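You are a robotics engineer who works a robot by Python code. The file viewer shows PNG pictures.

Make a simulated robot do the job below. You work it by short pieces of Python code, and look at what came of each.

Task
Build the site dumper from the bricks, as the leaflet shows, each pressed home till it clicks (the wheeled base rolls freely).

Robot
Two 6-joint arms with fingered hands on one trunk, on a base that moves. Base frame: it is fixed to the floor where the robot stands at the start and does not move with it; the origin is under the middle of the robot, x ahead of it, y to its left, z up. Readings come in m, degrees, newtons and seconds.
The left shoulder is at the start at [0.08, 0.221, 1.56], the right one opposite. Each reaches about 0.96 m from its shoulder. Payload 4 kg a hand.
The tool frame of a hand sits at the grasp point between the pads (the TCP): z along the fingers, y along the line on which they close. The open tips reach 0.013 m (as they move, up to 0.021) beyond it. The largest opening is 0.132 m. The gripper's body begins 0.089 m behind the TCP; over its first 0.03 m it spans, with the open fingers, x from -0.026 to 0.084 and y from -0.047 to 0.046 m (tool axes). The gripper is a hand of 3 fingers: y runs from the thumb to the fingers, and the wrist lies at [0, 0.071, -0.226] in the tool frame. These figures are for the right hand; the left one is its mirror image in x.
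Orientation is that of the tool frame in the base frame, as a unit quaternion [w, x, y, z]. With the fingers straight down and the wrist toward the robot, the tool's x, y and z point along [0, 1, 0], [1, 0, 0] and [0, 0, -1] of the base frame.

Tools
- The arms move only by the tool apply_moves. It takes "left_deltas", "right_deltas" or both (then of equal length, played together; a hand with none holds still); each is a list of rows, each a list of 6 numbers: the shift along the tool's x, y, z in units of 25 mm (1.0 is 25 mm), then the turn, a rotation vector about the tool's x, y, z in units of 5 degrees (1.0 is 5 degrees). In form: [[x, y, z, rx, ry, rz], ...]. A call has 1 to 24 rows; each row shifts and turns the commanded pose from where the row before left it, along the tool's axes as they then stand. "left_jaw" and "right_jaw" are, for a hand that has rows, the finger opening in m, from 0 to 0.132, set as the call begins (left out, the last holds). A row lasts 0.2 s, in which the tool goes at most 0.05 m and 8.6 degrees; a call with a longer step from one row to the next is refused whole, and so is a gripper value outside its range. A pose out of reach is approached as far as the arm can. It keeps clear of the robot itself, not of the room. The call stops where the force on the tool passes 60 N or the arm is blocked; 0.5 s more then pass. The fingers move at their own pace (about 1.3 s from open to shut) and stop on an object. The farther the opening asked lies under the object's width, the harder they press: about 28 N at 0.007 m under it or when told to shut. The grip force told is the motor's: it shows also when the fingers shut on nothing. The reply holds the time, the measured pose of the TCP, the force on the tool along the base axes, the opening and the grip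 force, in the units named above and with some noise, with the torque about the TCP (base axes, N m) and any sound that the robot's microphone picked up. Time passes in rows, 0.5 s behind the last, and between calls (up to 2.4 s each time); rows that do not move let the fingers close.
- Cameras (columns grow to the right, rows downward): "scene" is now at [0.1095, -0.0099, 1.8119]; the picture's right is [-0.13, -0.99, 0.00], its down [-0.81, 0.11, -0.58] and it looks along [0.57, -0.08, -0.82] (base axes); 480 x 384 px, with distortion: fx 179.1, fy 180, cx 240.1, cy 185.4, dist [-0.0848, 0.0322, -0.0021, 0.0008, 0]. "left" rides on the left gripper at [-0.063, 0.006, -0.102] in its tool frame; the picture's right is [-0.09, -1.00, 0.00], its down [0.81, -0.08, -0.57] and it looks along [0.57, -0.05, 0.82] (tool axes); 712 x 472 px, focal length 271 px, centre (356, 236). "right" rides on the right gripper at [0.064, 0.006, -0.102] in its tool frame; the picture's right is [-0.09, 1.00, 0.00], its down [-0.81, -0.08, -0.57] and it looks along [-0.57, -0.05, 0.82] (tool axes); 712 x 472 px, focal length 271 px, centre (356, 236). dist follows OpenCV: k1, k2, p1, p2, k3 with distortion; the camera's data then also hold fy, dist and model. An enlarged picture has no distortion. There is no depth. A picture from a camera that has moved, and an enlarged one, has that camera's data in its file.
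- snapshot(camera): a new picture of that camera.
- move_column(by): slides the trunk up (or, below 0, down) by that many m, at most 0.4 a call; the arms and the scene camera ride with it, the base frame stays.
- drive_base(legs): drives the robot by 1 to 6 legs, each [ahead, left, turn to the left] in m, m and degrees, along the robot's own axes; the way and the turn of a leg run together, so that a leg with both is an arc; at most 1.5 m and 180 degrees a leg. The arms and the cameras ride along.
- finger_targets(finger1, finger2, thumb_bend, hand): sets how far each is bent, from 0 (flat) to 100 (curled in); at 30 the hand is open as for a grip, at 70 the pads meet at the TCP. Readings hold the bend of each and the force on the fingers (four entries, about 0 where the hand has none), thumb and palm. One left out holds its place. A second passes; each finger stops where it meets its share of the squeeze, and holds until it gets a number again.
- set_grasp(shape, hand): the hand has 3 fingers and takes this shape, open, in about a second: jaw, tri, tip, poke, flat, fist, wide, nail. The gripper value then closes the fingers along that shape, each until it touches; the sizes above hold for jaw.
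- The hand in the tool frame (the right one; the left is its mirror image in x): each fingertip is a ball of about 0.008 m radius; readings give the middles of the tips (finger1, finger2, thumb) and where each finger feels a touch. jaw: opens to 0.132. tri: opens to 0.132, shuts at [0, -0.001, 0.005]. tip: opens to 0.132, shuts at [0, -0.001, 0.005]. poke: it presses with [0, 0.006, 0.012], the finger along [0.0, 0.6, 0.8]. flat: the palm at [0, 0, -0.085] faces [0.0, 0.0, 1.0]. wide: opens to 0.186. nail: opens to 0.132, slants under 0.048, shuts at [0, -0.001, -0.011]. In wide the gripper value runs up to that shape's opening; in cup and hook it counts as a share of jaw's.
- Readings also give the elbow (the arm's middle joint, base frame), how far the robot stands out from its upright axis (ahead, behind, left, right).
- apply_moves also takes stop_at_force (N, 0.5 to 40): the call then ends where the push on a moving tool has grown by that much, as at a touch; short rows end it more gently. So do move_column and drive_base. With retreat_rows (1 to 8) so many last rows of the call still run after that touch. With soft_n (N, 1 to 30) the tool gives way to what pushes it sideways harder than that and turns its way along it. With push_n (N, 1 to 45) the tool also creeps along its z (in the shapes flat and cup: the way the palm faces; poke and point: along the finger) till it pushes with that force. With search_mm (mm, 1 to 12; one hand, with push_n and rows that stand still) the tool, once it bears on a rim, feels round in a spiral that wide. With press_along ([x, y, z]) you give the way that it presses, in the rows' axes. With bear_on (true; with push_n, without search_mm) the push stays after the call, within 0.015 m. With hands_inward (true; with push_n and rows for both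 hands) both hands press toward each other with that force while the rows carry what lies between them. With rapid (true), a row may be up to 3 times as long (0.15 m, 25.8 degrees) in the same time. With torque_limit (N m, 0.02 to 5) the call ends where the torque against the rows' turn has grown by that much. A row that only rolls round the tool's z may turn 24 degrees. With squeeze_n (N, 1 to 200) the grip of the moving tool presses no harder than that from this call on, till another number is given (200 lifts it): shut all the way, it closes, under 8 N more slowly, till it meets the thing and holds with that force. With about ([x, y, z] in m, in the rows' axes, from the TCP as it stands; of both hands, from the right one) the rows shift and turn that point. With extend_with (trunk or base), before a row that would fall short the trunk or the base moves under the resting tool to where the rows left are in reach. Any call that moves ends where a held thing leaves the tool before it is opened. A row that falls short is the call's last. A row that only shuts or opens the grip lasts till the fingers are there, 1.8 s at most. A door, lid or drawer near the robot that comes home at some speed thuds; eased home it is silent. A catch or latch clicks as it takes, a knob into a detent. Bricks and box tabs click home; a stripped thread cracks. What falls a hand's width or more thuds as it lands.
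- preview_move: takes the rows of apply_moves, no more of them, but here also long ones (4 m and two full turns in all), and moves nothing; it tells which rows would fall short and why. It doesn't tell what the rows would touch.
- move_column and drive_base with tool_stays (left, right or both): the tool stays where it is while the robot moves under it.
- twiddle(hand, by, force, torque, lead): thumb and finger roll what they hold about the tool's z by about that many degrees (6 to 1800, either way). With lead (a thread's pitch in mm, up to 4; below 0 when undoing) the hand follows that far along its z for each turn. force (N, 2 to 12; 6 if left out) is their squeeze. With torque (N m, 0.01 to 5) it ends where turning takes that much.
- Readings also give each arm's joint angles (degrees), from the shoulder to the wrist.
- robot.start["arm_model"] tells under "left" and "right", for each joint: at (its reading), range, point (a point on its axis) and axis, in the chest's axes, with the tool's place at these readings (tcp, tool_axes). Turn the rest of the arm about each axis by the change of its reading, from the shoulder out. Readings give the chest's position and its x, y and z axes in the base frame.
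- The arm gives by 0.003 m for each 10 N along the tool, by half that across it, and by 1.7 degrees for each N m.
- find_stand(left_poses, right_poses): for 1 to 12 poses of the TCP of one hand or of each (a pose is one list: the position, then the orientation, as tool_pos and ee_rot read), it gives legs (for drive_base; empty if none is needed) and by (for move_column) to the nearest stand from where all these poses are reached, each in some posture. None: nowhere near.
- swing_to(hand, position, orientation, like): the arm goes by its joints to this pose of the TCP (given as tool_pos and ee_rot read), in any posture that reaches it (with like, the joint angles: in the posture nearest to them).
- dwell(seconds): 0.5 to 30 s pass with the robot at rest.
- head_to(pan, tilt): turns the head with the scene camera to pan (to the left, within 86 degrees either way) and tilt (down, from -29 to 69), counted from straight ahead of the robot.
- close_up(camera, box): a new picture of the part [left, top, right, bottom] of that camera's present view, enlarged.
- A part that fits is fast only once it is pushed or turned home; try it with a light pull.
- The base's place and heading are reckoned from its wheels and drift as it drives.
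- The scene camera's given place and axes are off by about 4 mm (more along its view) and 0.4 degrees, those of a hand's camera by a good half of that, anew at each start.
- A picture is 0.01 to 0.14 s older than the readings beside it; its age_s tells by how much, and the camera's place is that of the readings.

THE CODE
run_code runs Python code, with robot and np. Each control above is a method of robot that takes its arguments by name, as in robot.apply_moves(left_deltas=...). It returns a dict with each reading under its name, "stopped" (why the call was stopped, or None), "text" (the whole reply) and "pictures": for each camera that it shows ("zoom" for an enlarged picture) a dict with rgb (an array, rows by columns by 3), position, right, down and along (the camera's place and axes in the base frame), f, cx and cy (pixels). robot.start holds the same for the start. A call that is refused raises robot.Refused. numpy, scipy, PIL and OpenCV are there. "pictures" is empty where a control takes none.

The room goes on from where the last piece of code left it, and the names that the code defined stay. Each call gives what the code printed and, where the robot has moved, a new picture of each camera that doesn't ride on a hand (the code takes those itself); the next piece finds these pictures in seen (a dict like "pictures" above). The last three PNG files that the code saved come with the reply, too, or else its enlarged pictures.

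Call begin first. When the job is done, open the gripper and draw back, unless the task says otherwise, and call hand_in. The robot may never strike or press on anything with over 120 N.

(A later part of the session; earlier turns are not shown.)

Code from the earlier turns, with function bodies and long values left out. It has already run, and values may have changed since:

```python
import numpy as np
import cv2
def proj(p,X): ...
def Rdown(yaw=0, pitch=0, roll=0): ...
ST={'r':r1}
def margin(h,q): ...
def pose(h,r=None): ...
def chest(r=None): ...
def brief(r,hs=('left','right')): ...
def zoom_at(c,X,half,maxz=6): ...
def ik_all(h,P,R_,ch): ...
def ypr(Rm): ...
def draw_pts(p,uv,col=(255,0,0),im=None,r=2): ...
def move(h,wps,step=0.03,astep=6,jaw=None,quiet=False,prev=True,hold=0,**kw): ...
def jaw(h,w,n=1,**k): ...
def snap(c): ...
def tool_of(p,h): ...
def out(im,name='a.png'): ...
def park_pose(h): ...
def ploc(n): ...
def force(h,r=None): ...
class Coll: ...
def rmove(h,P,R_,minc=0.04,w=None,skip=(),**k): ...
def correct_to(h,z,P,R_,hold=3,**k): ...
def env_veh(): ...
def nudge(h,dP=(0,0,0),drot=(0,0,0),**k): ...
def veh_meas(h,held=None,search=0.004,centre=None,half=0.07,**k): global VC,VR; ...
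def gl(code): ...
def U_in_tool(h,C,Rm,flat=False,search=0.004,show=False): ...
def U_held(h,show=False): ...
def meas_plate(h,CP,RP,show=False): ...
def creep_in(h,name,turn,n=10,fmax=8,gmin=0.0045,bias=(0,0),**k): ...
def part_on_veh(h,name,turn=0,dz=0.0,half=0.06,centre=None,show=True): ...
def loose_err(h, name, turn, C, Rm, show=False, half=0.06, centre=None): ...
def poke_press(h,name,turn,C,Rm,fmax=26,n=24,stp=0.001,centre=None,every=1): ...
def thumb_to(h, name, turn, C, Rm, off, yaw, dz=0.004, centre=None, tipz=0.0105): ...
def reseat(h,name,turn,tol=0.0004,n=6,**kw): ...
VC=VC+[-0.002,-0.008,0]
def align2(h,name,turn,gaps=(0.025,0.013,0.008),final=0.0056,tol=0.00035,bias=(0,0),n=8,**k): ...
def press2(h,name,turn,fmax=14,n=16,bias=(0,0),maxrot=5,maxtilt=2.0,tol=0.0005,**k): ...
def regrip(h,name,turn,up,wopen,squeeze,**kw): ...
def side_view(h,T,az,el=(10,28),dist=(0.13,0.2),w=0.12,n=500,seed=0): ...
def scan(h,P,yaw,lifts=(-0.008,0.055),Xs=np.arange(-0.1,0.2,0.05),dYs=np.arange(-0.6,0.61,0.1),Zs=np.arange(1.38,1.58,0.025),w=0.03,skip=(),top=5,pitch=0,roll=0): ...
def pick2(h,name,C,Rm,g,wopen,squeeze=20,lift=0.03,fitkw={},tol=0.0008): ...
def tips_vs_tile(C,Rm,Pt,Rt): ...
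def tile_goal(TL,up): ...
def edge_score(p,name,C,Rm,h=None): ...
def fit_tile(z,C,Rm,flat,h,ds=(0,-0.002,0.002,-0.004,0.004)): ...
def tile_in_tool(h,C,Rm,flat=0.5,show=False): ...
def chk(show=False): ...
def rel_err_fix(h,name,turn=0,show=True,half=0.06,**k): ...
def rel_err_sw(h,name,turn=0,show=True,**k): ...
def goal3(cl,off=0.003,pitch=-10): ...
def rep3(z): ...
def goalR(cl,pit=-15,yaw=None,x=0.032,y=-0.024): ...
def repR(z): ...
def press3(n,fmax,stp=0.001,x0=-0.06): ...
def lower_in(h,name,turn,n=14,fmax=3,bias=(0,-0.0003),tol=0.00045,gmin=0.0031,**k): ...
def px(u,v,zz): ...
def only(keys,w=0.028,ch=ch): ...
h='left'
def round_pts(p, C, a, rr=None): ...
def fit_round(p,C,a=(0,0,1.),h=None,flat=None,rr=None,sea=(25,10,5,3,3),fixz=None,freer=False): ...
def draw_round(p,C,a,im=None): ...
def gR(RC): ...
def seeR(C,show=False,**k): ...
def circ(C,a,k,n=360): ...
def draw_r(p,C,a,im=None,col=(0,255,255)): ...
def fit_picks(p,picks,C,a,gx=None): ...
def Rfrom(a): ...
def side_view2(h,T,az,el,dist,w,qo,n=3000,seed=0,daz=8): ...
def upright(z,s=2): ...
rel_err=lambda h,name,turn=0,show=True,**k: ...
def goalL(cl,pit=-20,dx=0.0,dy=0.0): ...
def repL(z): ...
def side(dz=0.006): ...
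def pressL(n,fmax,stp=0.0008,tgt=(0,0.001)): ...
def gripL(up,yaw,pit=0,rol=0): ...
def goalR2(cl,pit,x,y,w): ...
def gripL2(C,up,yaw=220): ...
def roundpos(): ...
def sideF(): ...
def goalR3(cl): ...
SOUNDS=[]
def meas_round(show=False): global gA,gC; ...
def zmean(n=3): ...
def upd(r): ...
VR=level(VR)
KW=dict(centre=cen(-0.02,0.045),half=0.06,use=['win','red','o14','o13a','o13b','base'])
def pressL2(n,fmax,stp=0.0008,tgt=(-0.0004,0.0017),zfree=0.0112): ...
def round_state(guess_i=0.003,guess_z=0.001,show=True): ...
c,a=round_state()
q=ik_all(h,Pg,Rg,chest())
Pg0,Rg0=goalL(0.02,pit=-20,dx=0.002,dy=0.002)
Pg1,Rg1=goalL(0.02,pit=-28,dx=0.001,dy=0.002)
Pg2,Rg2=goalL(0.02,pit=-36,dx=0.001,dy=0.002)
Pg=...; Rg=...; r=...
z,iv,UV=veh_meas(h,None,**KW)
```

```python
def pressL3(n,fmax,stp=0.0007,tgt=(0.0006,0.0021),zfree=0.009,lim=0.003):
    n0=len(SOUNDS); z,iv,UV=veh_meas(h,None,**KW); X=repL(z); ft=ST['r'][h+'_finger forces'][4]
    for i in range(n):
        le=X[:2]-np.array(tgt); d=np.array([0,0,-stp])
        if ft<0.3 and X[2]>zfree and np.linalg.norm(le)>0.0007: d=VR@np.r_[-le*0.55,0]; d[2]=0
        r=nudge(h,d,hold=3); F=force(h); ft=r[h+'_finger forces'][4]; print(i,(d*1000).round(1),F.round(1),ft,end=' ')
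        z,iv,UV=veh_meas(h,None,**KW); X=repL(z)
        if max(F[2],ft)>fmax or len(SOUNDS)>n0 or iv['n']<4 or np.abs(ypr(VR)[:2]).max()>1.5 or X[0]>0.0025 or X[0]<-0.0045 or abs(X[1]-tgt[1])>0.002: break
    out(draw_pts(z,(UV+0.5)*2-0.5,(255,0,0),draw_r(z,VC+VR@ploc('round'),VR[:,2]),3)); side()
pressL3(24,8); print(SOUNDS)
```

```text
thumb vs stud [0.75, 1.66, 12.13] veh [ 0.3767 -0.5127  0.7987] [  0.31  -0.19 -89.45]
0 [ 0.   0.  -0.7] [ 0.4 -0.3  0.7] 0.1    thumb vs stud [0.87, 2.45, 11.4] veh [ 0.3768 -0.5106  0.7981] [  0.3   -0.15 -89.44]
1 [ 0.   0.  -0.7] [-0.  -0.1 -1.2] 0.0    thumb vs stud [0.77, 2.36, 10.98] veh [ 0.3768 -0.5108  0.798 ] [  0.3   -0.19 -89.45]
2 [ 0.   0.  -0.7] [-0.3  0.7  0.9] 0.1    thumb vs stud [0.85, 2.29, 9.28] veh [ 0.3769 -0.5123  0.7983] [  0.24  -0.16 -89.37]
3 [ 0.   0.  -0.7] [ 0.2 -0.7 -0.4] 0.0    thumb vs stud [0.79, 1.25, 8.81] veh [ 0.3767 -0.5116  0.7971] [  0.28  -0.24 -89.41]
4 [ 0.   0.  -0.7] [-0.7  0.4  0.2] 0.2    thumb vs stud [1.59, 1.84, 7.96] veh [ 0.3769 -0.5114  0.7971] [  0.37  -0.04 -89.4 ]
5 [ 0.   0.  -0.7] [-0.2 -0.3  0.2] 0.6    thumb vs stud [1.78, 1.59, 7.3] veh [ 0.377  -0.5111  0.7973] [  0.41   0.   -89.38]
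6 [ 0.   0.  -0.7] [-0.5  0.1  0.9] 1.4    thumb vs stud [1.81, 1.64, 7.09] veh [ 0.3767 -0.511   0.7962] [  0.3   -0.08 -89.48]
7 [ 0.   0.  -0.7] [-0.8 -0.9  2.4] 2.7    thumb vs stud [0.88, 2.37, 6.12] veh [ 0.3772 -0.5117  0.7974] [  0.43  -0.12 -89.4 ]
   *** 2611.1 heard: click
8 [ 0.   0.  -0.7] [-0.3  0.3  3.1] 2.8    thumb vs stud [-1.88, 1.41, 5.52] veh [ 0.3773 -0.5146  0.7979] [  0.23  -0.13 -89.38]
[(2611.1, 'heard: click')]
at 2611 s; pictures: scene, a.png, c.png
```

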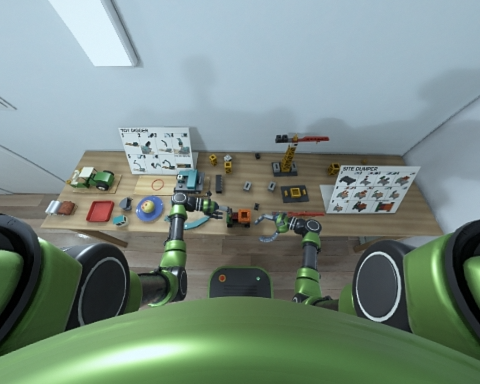

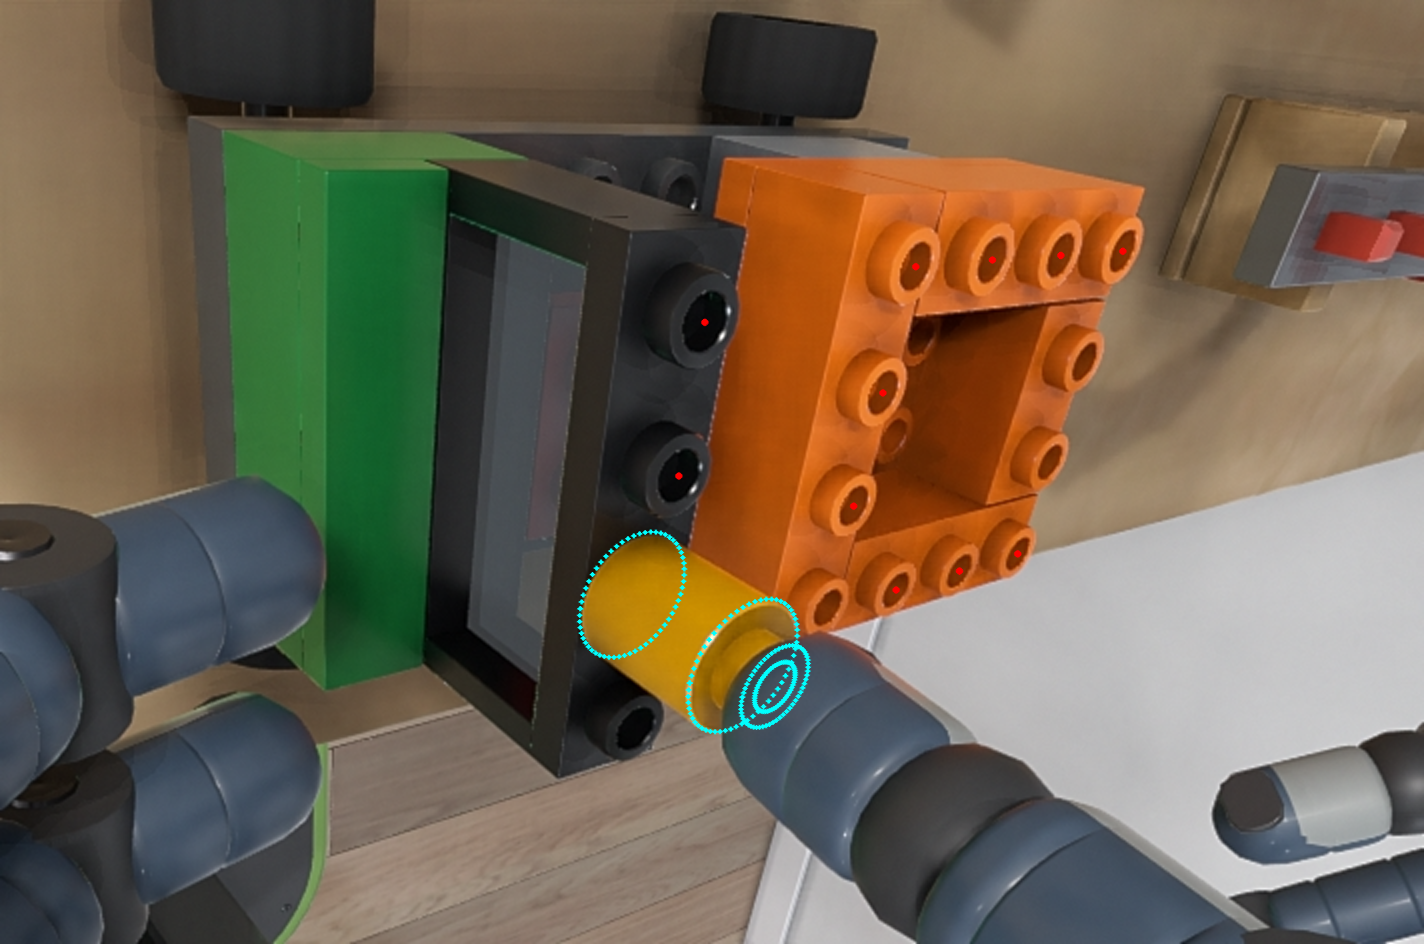

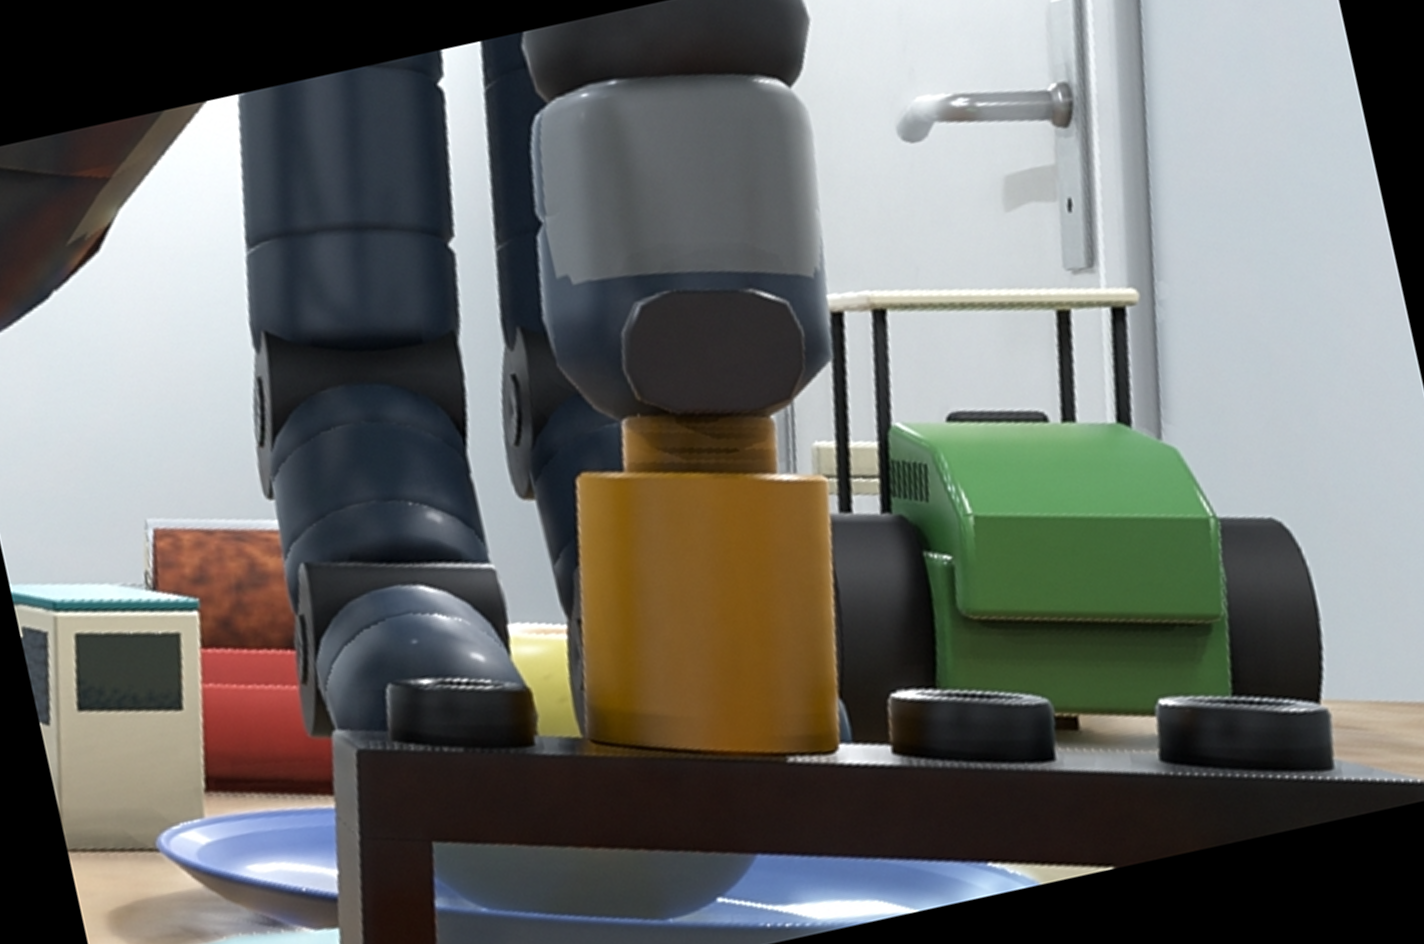

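```python
pressL3(6,6.5,stp=0.0006); 
for k in range(12):
    if force(h)[2]<1.0 and ST['r'][h+'_finger forces'][4]<0.3: break
    r=nudge(h,(0,0,0.001),hold=1); print(force(h).round(1),r[h+'_finger forces'][4],end=' ')
r=nudge(h,(0,0,0.008),step=0.002,hold=1)
r=nudge(h,(0,0.005,0.02),step=0.008,hold=3)
print(); c,a=round_state(0,0); side(0.012); print(SOUNDS)
```

```text
thumb vs stud [-1.88, 1.4, 5.51] veh [ 0.3773 -0.5146  0.7979] [  0.23  -0.13 -89.38]
0 [ 0.   0.  -0.6] [ 0.6 -0.2  4.7] 4.1    thumb vs stud [-1.75, 1.33, 4.99] veh [ 0.3774 -0.5151  0.7981] [  0.26  -0.07 -89.37]
1 [ 0.   0.  -0.6] [-0.1  0.2  6.1] 5.3    thumb vs stud [-1.98, 1.55, 4.75] veh [ 0.3766 -0.5155  0.7983] [  0.16  -0.04 -89.56]
2 [ 0.   0.  -0.6] [-0.5  0.6  6.6] 6.2    thumb vs stud [-2.32, 1.59, 5.23] veh [ 0.3765 -0.516   0.7982] [  0.2   -0.14 -89.56]
[-1.1  0.7  4.6] 4.3 [-1.1 -0.1  3.8] 3.1 [-0.7 -0.7  1.9] 1.5 [-0.2  0.9 -0.6] 0.2 
round top [-0.61  0.28  0.42] axis [-0.036  0.025  0.999] bottom [ 0.24 -0.3   0.44] 55 24 0.061
[(2611.1, 'heard: click')]
at 2620 s; pictures: scene, a.png, b.png, c.png
```

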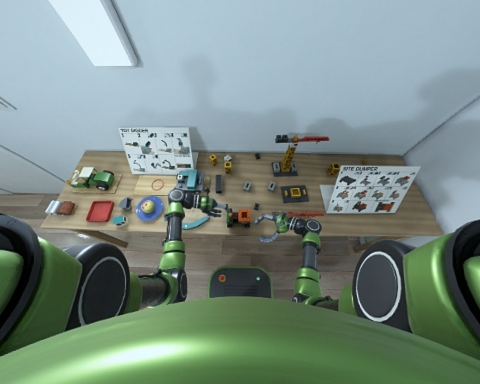

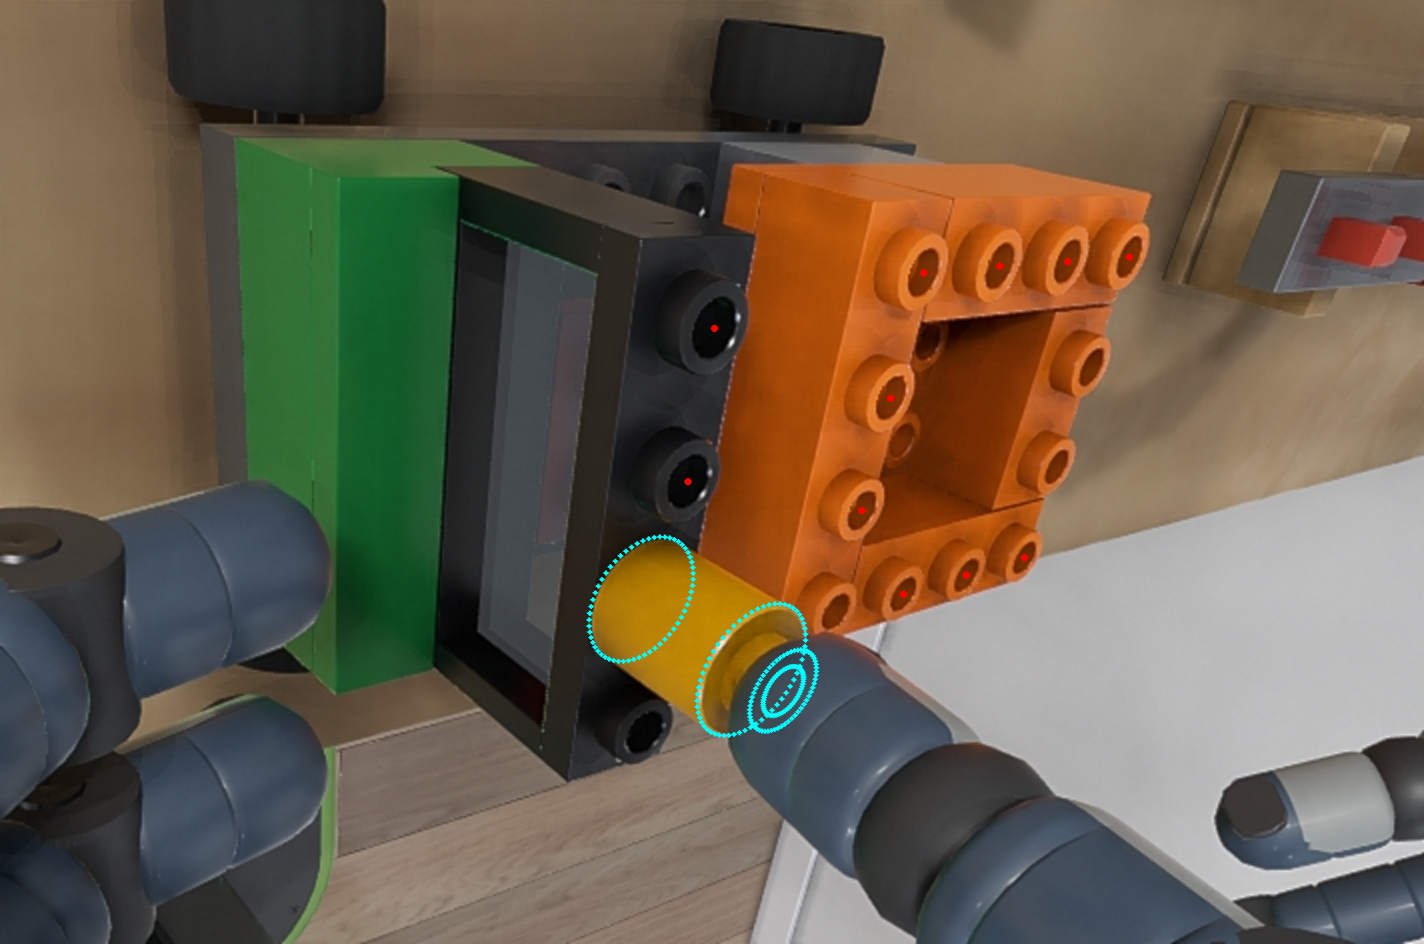

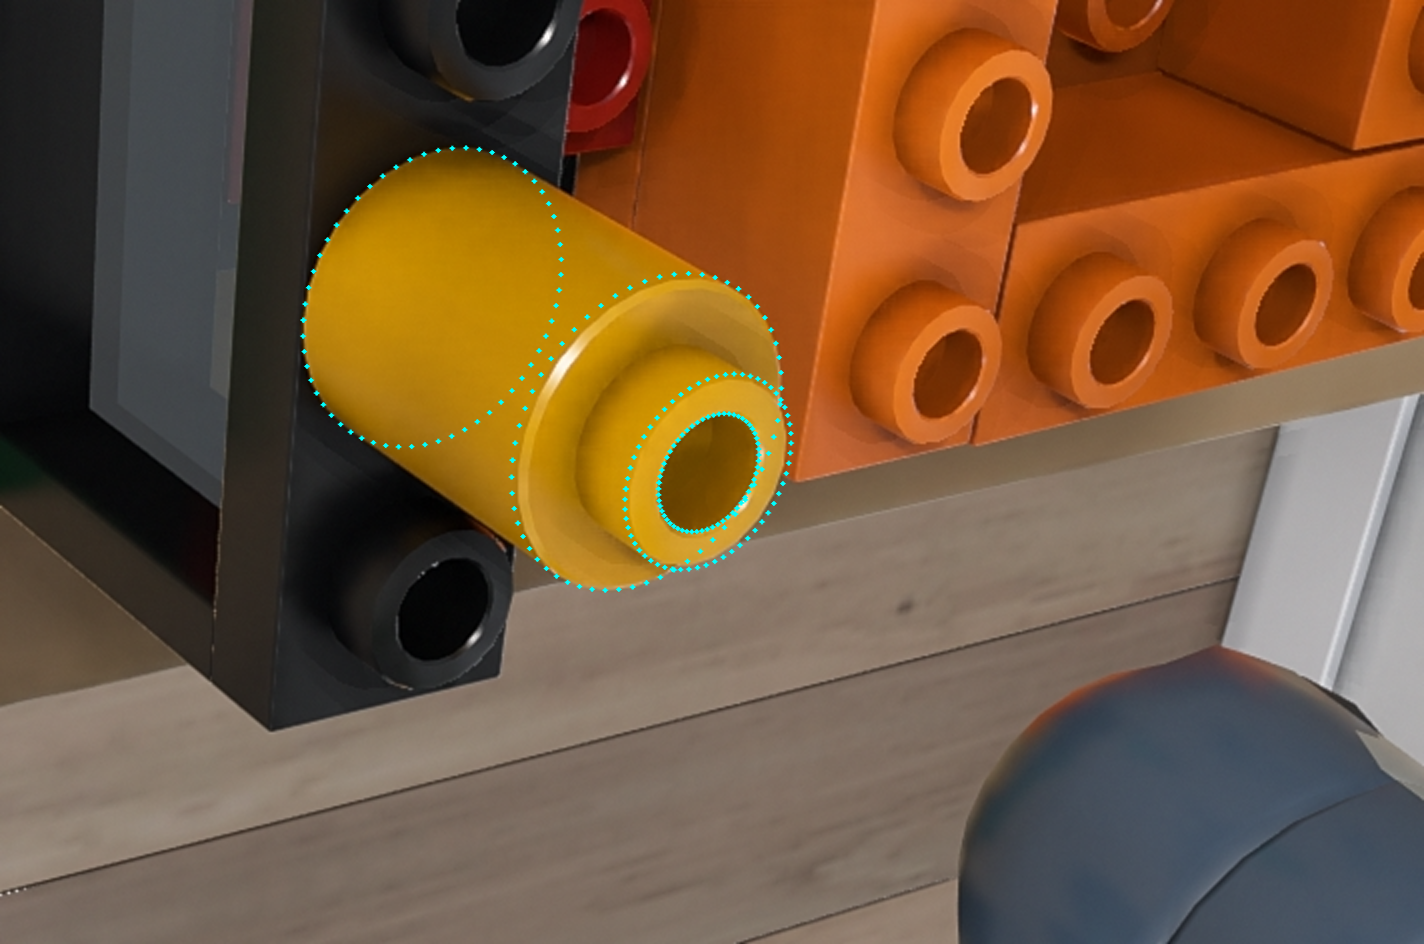

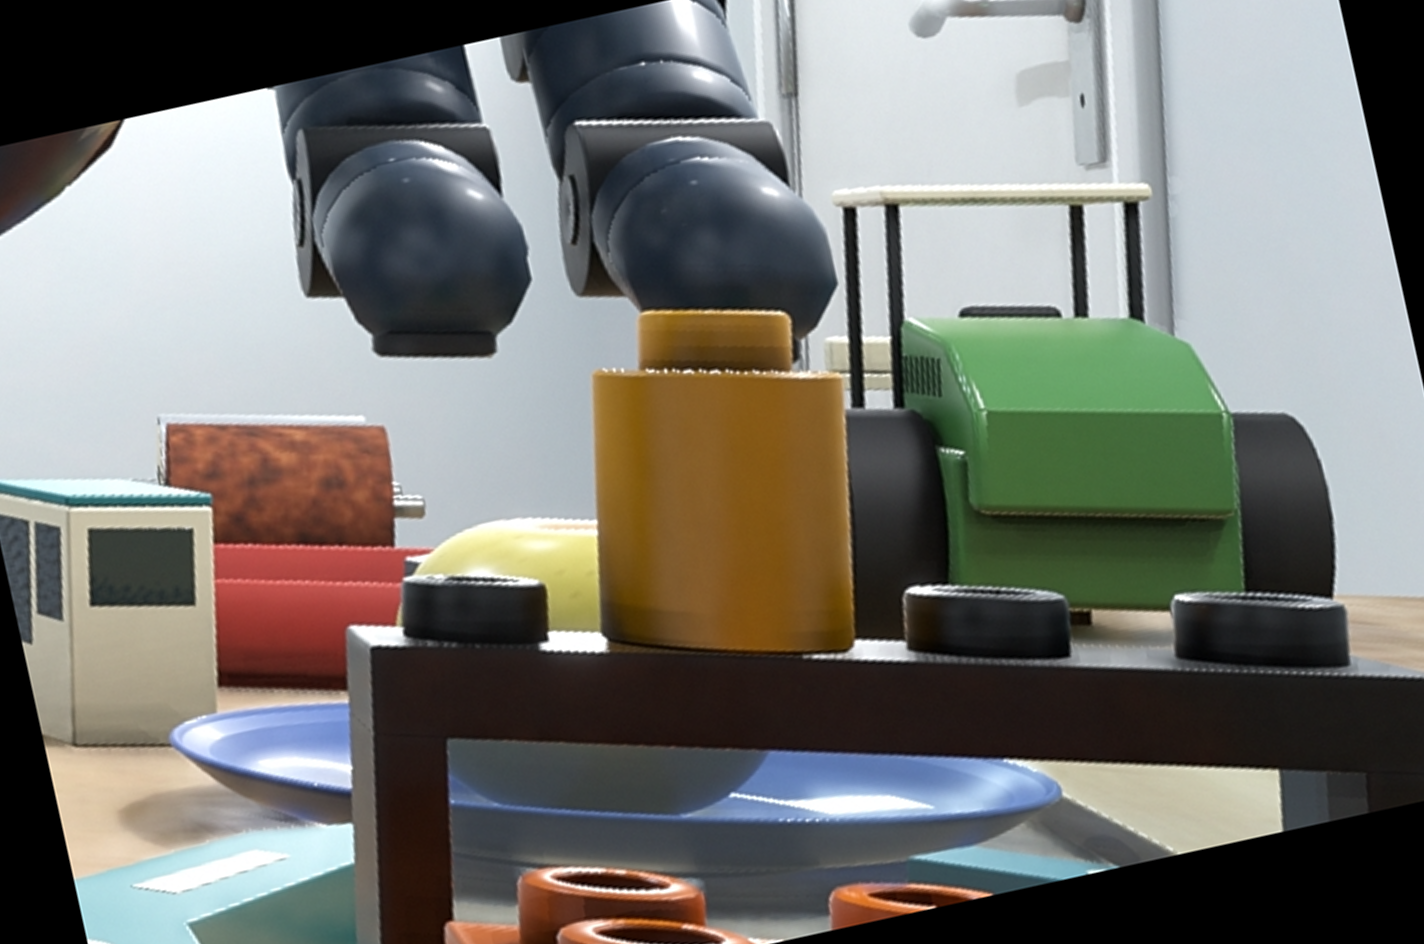

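```python
env_veh()
r=nudge(h,(0,0.03,0.05),step=0.015,hold=0)
r=rmove('left',*park_pose('left'),minc=0.04,step=0.04,astep=7,quiet=True); print(r['stopped'])
T=VC+VR@np.array([-0.03,0,0.02]); qL=[np.array(ST['r']['left_joint angles'])]; qR=[np.array(ST['r']['right_joint angles'])]
def side_view3(h,T,az,el,dist,w,qo,n=3000,seed=0,daz=8):
    rnd=np.random.default_rng(seed); cf=Coll(h,w); o_='left' if h=='right' else 'right'
    sx=1 if h=='right' else -1; cp=np.array([0.064*sx,0.006,-0.102]); al=np.array([-0.57*sx,-0.05,0.82]); rt=np.array([-0.09,1.0*sx,0]); dn=np.array([-0.81*sx,-0.08,-0.57]); o=[]
    for it in range(n):
        e_=np.radians(rnd.uniform(*el)); a_=np.radians(az+rnd.uniform(-daz,daz)); d_=rnd.uniform(*dist)
        camp=T+d_*np.array([np.cos(e_)*np.cos(a_),np.cos(e_)*np.sin(a_),np.sin(e_)])
        Rg=Rdown(rnd.uniform(-180,180),rnd.uniform(-50,50),rnd.uniform(-80,80)); v=Rg.T@(T-camp)/d_
        if v@al<0.5 or abs(v@rt)/(v@al)>0.8 or not(-0.62<(v@dn)/(v@al)<-0.22): continue
        P=camp-Rg@cp; q=ik_all(h,P,Rg,chest())
        if q is None or q[3]<20 or q[5]>-15: continue
        o.append((min(margin(h,q),15)/15+2*min(cf(q),0.04)/0.04-np.degrees(e_)/60-2*d_,P,Rg,round(margin(h,q)),cf(q,True),round(np.degrees(e_)),round(d_,3),round(np.degrees(a_))))
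    o.sort(key=lambda a:-a[0])
    for a in o[:2]: print(h,az,round(a[0],2),a[1].round(3),a[3:])
    return o[0] if o else None
VW={}
for hh,az in (('right',200),('right',-10),('left',160),('left',90),('left',20)):
    VW[hh,az]=side_view3(hh,T,az,(0,25),(0.17,0.28),0.08,None,n=9000,daz=22,seed=3)
```

```text
route 2 min clearance 0.040 []
None
right 200 2.11 [ 0.237 -0.536  0.833] (15, (0.047, 'veh', 'tip', 0.292, 0.041), 23, 0.242, 217)
right 200 2.06 [ 0.277 -0.598  0.848] (33, (0.045, 'table', 'tip', 0.292, 0.064), 25, 0.26, 218)
right -10 1.98 [ 0.445 -0.501  0.887] (24, (0.036, 'v_o13b', 'tip', 0.283, 0.299), 24, 0.205, -29)
right -10 1.83 [ 0.484 -0.475  0.878] (38, (0.032, 'v_win', 'tip', 0.292, 0.325), 21, 0.207, -29)
left 160 2.01 [ 0.267 -0.426  0.803] (16, (0.036, 'veh', 'tip', 0.159, 0.068), 22, 0.214, 146)
left 160 1.31 [ 0.287 -0.381  0.854] (36, (0.023, 'boom', 'tip', 0.158, 0.031), 21, 0.253, 144)
left 90 2.42 [ 0.383 -0.41   0.884] (30, (0.049, 'v_win', 'tip', 0.177, 0.21), 11, 0.194, 76)
left 90 2.42 [ 0.379 -0.399  0.88 ] (39, (0.045, 'boom', 'cam', 0.176, 0.157), 10, 0.206, 85)
left 20 2.21 [ 0.505 -0.497  0.883] (33, (0.051, 'v_win', 'tip', 0.167, 0.348), 20, 0.228, 24)
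left 20 2.16 [ 0.478 -0.477  0.874] (24, (0.043, 'v_win', 'tip', 0.169, 0.328), 24, 0.225, 25)
at 2627 s; pictures: scene
```

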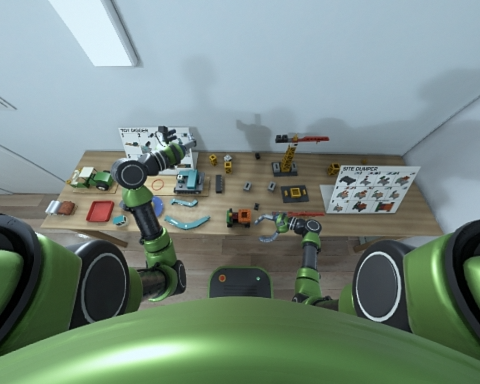

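```python
v=VW['right',200]; r=jaw('right',0.08,n=1); r=rmove('right',v[1],v[2],minc=0.035,w=0.08,step=0.03,astep=6,hold=3,quiet=True); print(r['stopped'])
v=VW['left',20]; r=jaw('left',0.08,n=1); r=rmove('left',v[1],v[2],minc=0.04,w=0.08,step=0.03,astep=6,hold=3,quiet=True); print(r['stopped'])
def shot(hh,T,half,name,gam=0.7):
    z=upright(zoom_at(hh,T,half)); im=(255*(z['rgb']/255.)**gam).astype(np.uint8); out(im,name); return z
shot('right',VC+VR@np.array([-0.035,-0.03,0.015]),0.028,'a.png')
shot('left',VC+VR@np.array([-0.035,0.03,0.015]),0.028,'b.png')
shot('right',VC+VR@np.array([0,0,0.025]),0.075,'c.png'); print(SOUNDS)
```

```text
route 4 min clearance 0.035 [[0.277, -0.611, 0.839], [0.239, -0.572, 0.857]]
None
route 2 min clearance 0.040 []
None
[(2611.1, 'heard: click')]
at 2647 s; pictures: scene, a.png, b.png, c.png
```

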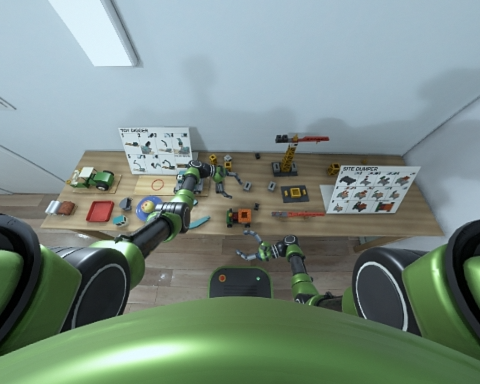

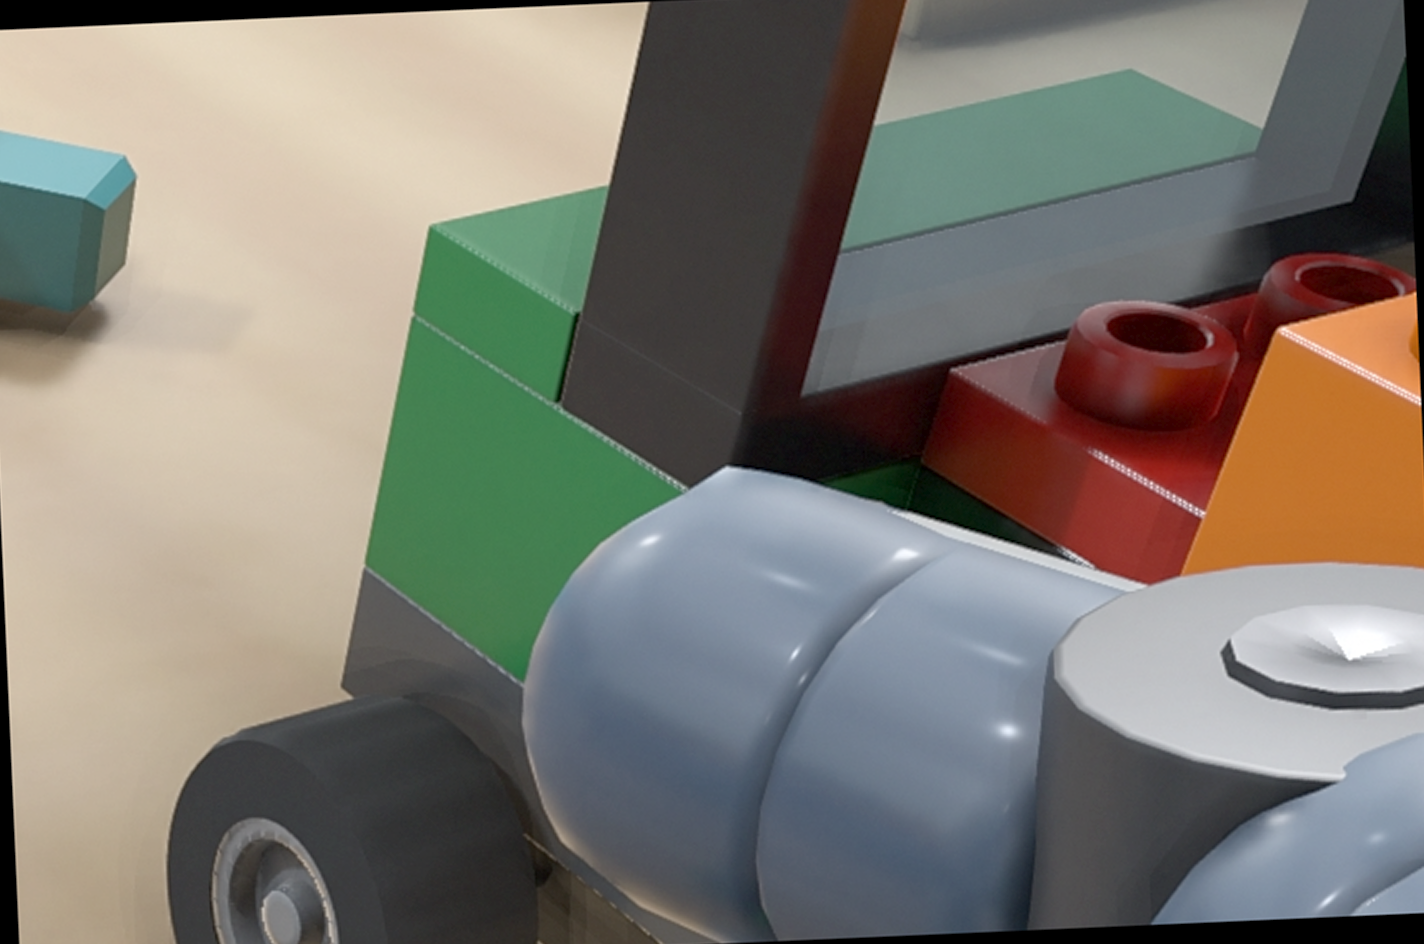

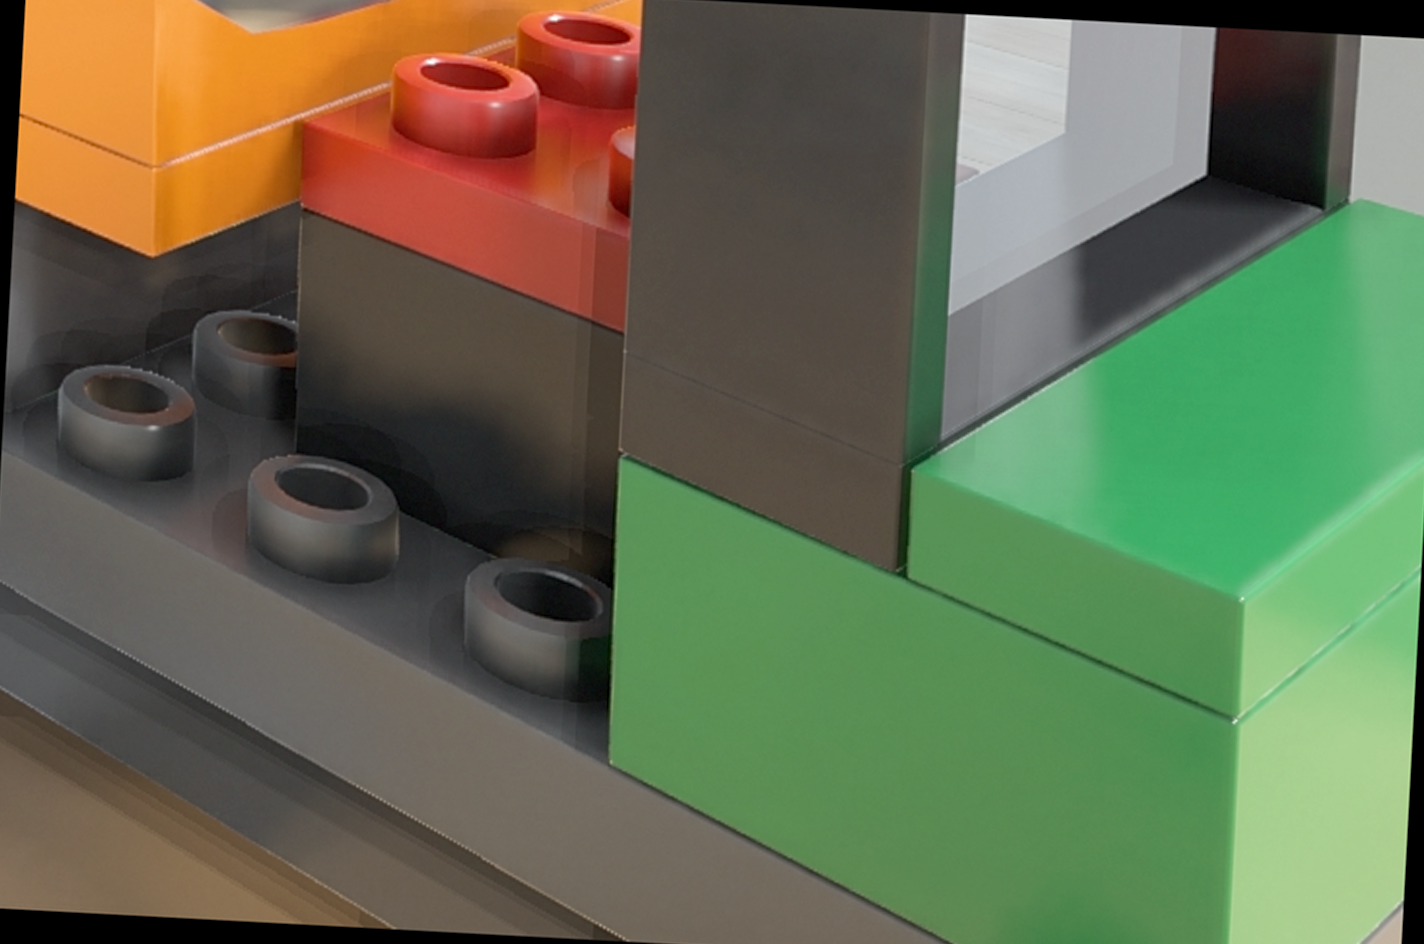

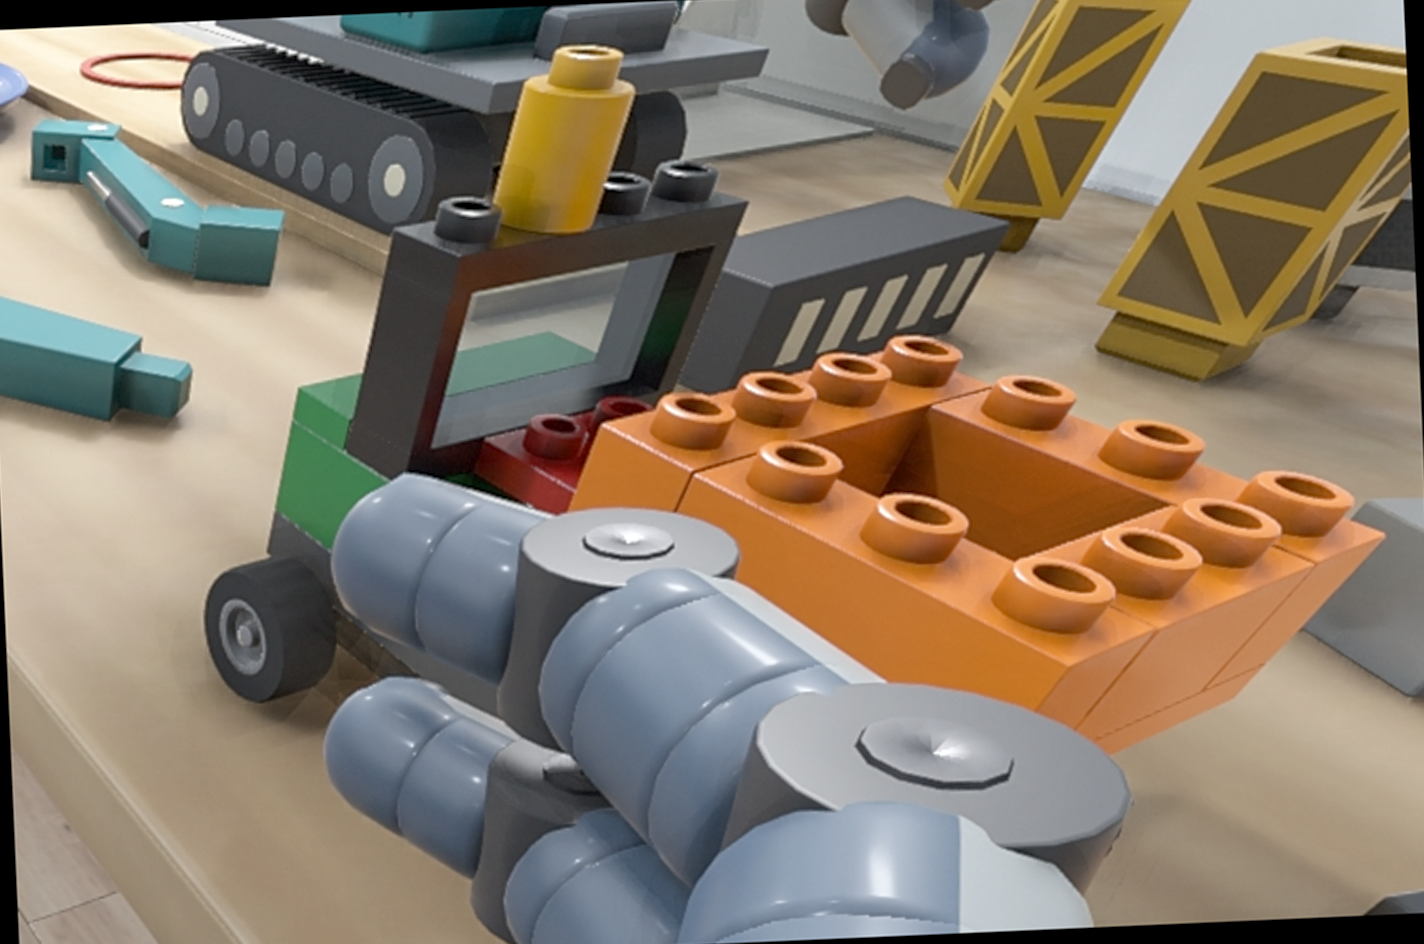

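```python
for hh in ('left','right'):
    r=rmove(hh,*park_pose(hh),minc=0.035,w=0.08,step=0.035,astep=6,quiet=True); print(hh,r['stopped'],pose(hh)[0])
    r=jaw(hh,0.132,n=2,squeeze_n=200)
r=upd(robot.dwell(seconds=4)); brief(r); print(SOUNDS)
z=zoom_at('scene',VC+[0,0,0.03],0.03); 
uv=proj(snap('scene'),np.array([VC+[0,0,0.03]]))[0]; print(uv)
z=robot.close_up(camera='scene',box=[uv[0]-30,uv[1]-24,uv[0]+30,uv[1]+24])['pictures']['zoom']; out(cv2.resize(z['rgb'],None,fx=2,fy=2,interpolation=cv2.INTER_CUBIC),'a.png')
z=robot.close_up(camera='scene',box=[30,100,250,260])['pictures']['zoom']; out(cv2.resize(z['rgb'],None,fx=2,fy=2,interpolation=cv2.INTER_CUBIC),'b.png')
z=robot.close_up(camera='scene',box=[220,100,440,260])['pictures']['zoom']; out(cv2.resize(z['rgb'],None,fx=2,fy=2,interpolation=cv2.INTER_CUBIC),'c.png')
```

```text
route 2 min clearance 0.035 []
left None [ 0.4958 -0.3193  1.2831]
route 3 min clearance 0.035 [[0.256, -0.515, 0.886]]
right None [ 0.4931 -0.7371  1.2811]
t=2669.7 stop=None
 left P=[ 0.4957 -0.3194  1.2833] F=[-0.2 -0.1  0.7] M=[-0.03  0.02 -0.02] w=0.1315 g=0.1 q=[14.3, -0.6, 0.0, 143.2, 55.3, -85.4, 69.4]
 right P=[ 0.4932 -0.737   1.2812] F=[-0.  -0.1  0.1] M=[ 0.01 -0.02 -0.03] w=0.1319 g=0.1 q=[14.5, -1.2, 0.0, 143.2, 55.6, -85.1, 68.6]
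[(2611.1, 'heard: click')]
[237.68   215.5187]
at 2670 s; pictures: scene, a.png, b.png, c.png
```

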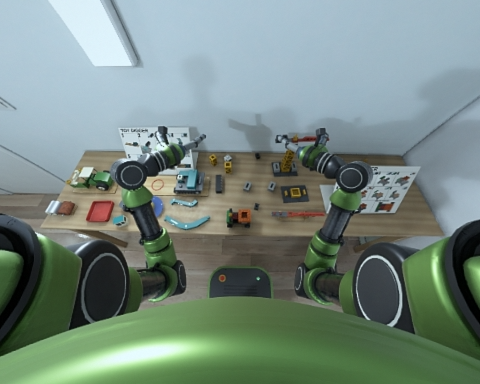

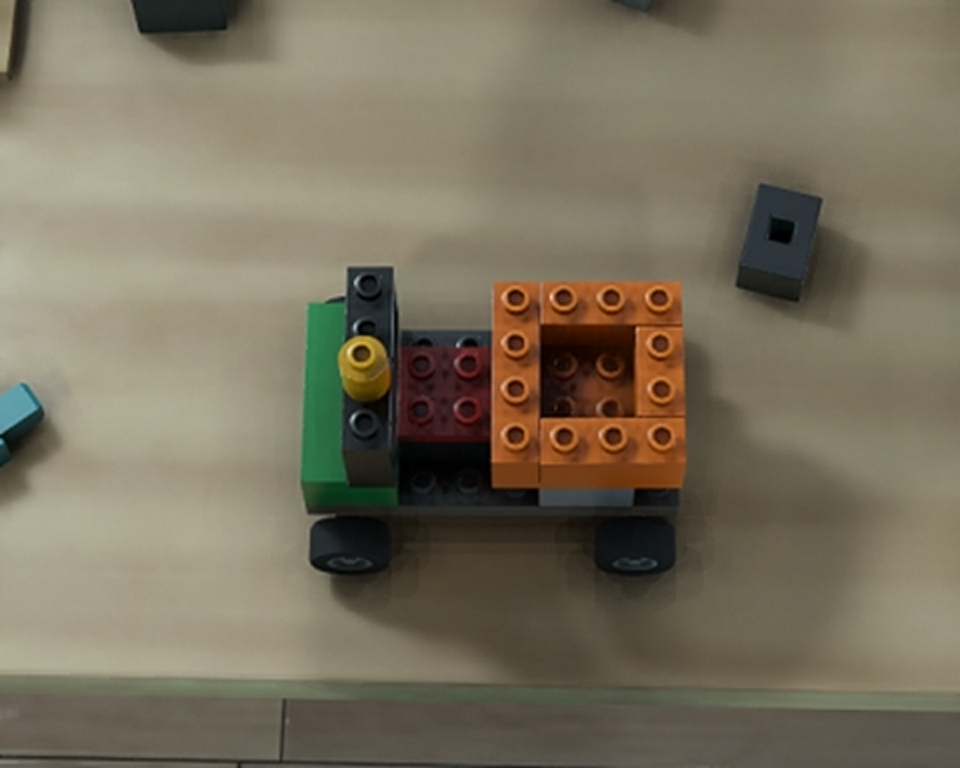

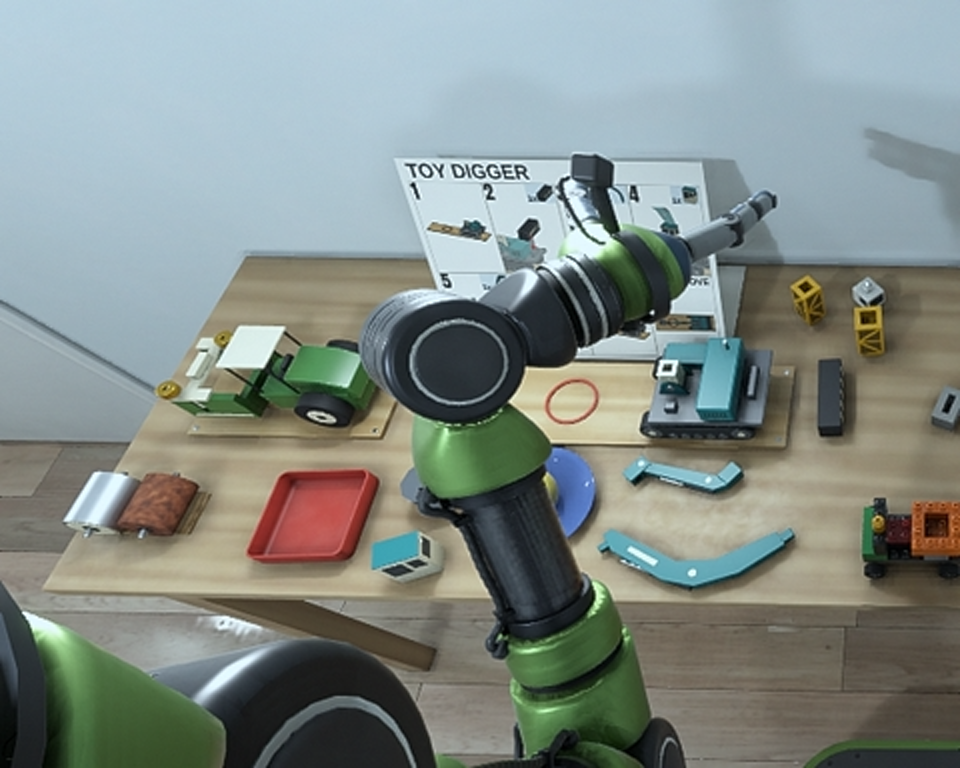

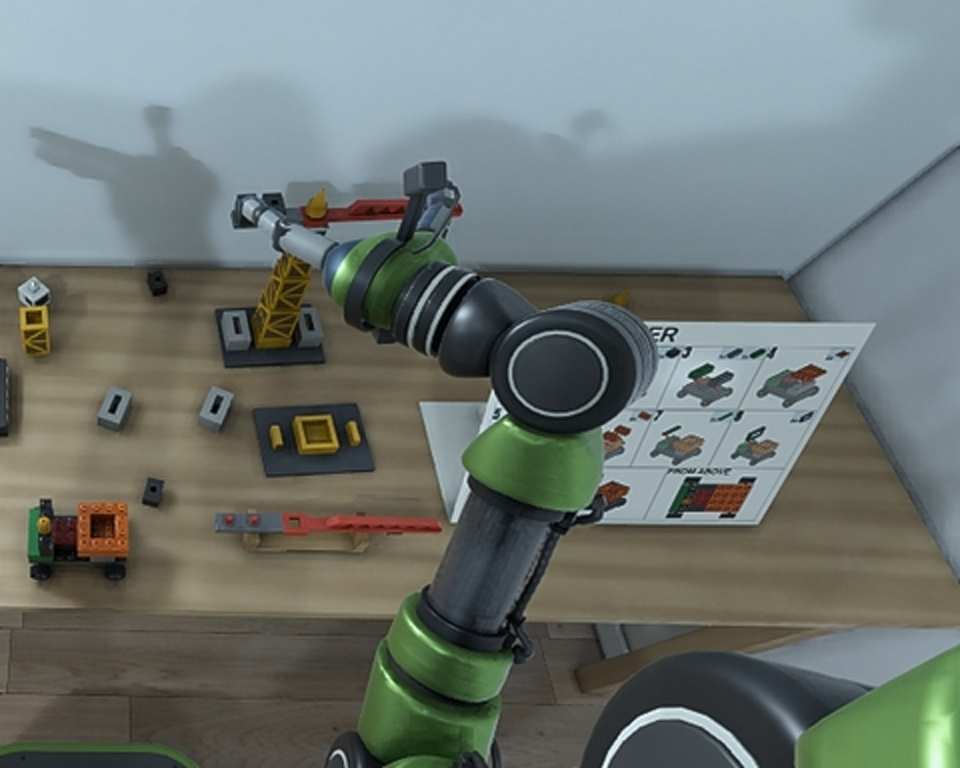

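Request:
hand_in()

```text
Handed in.
```

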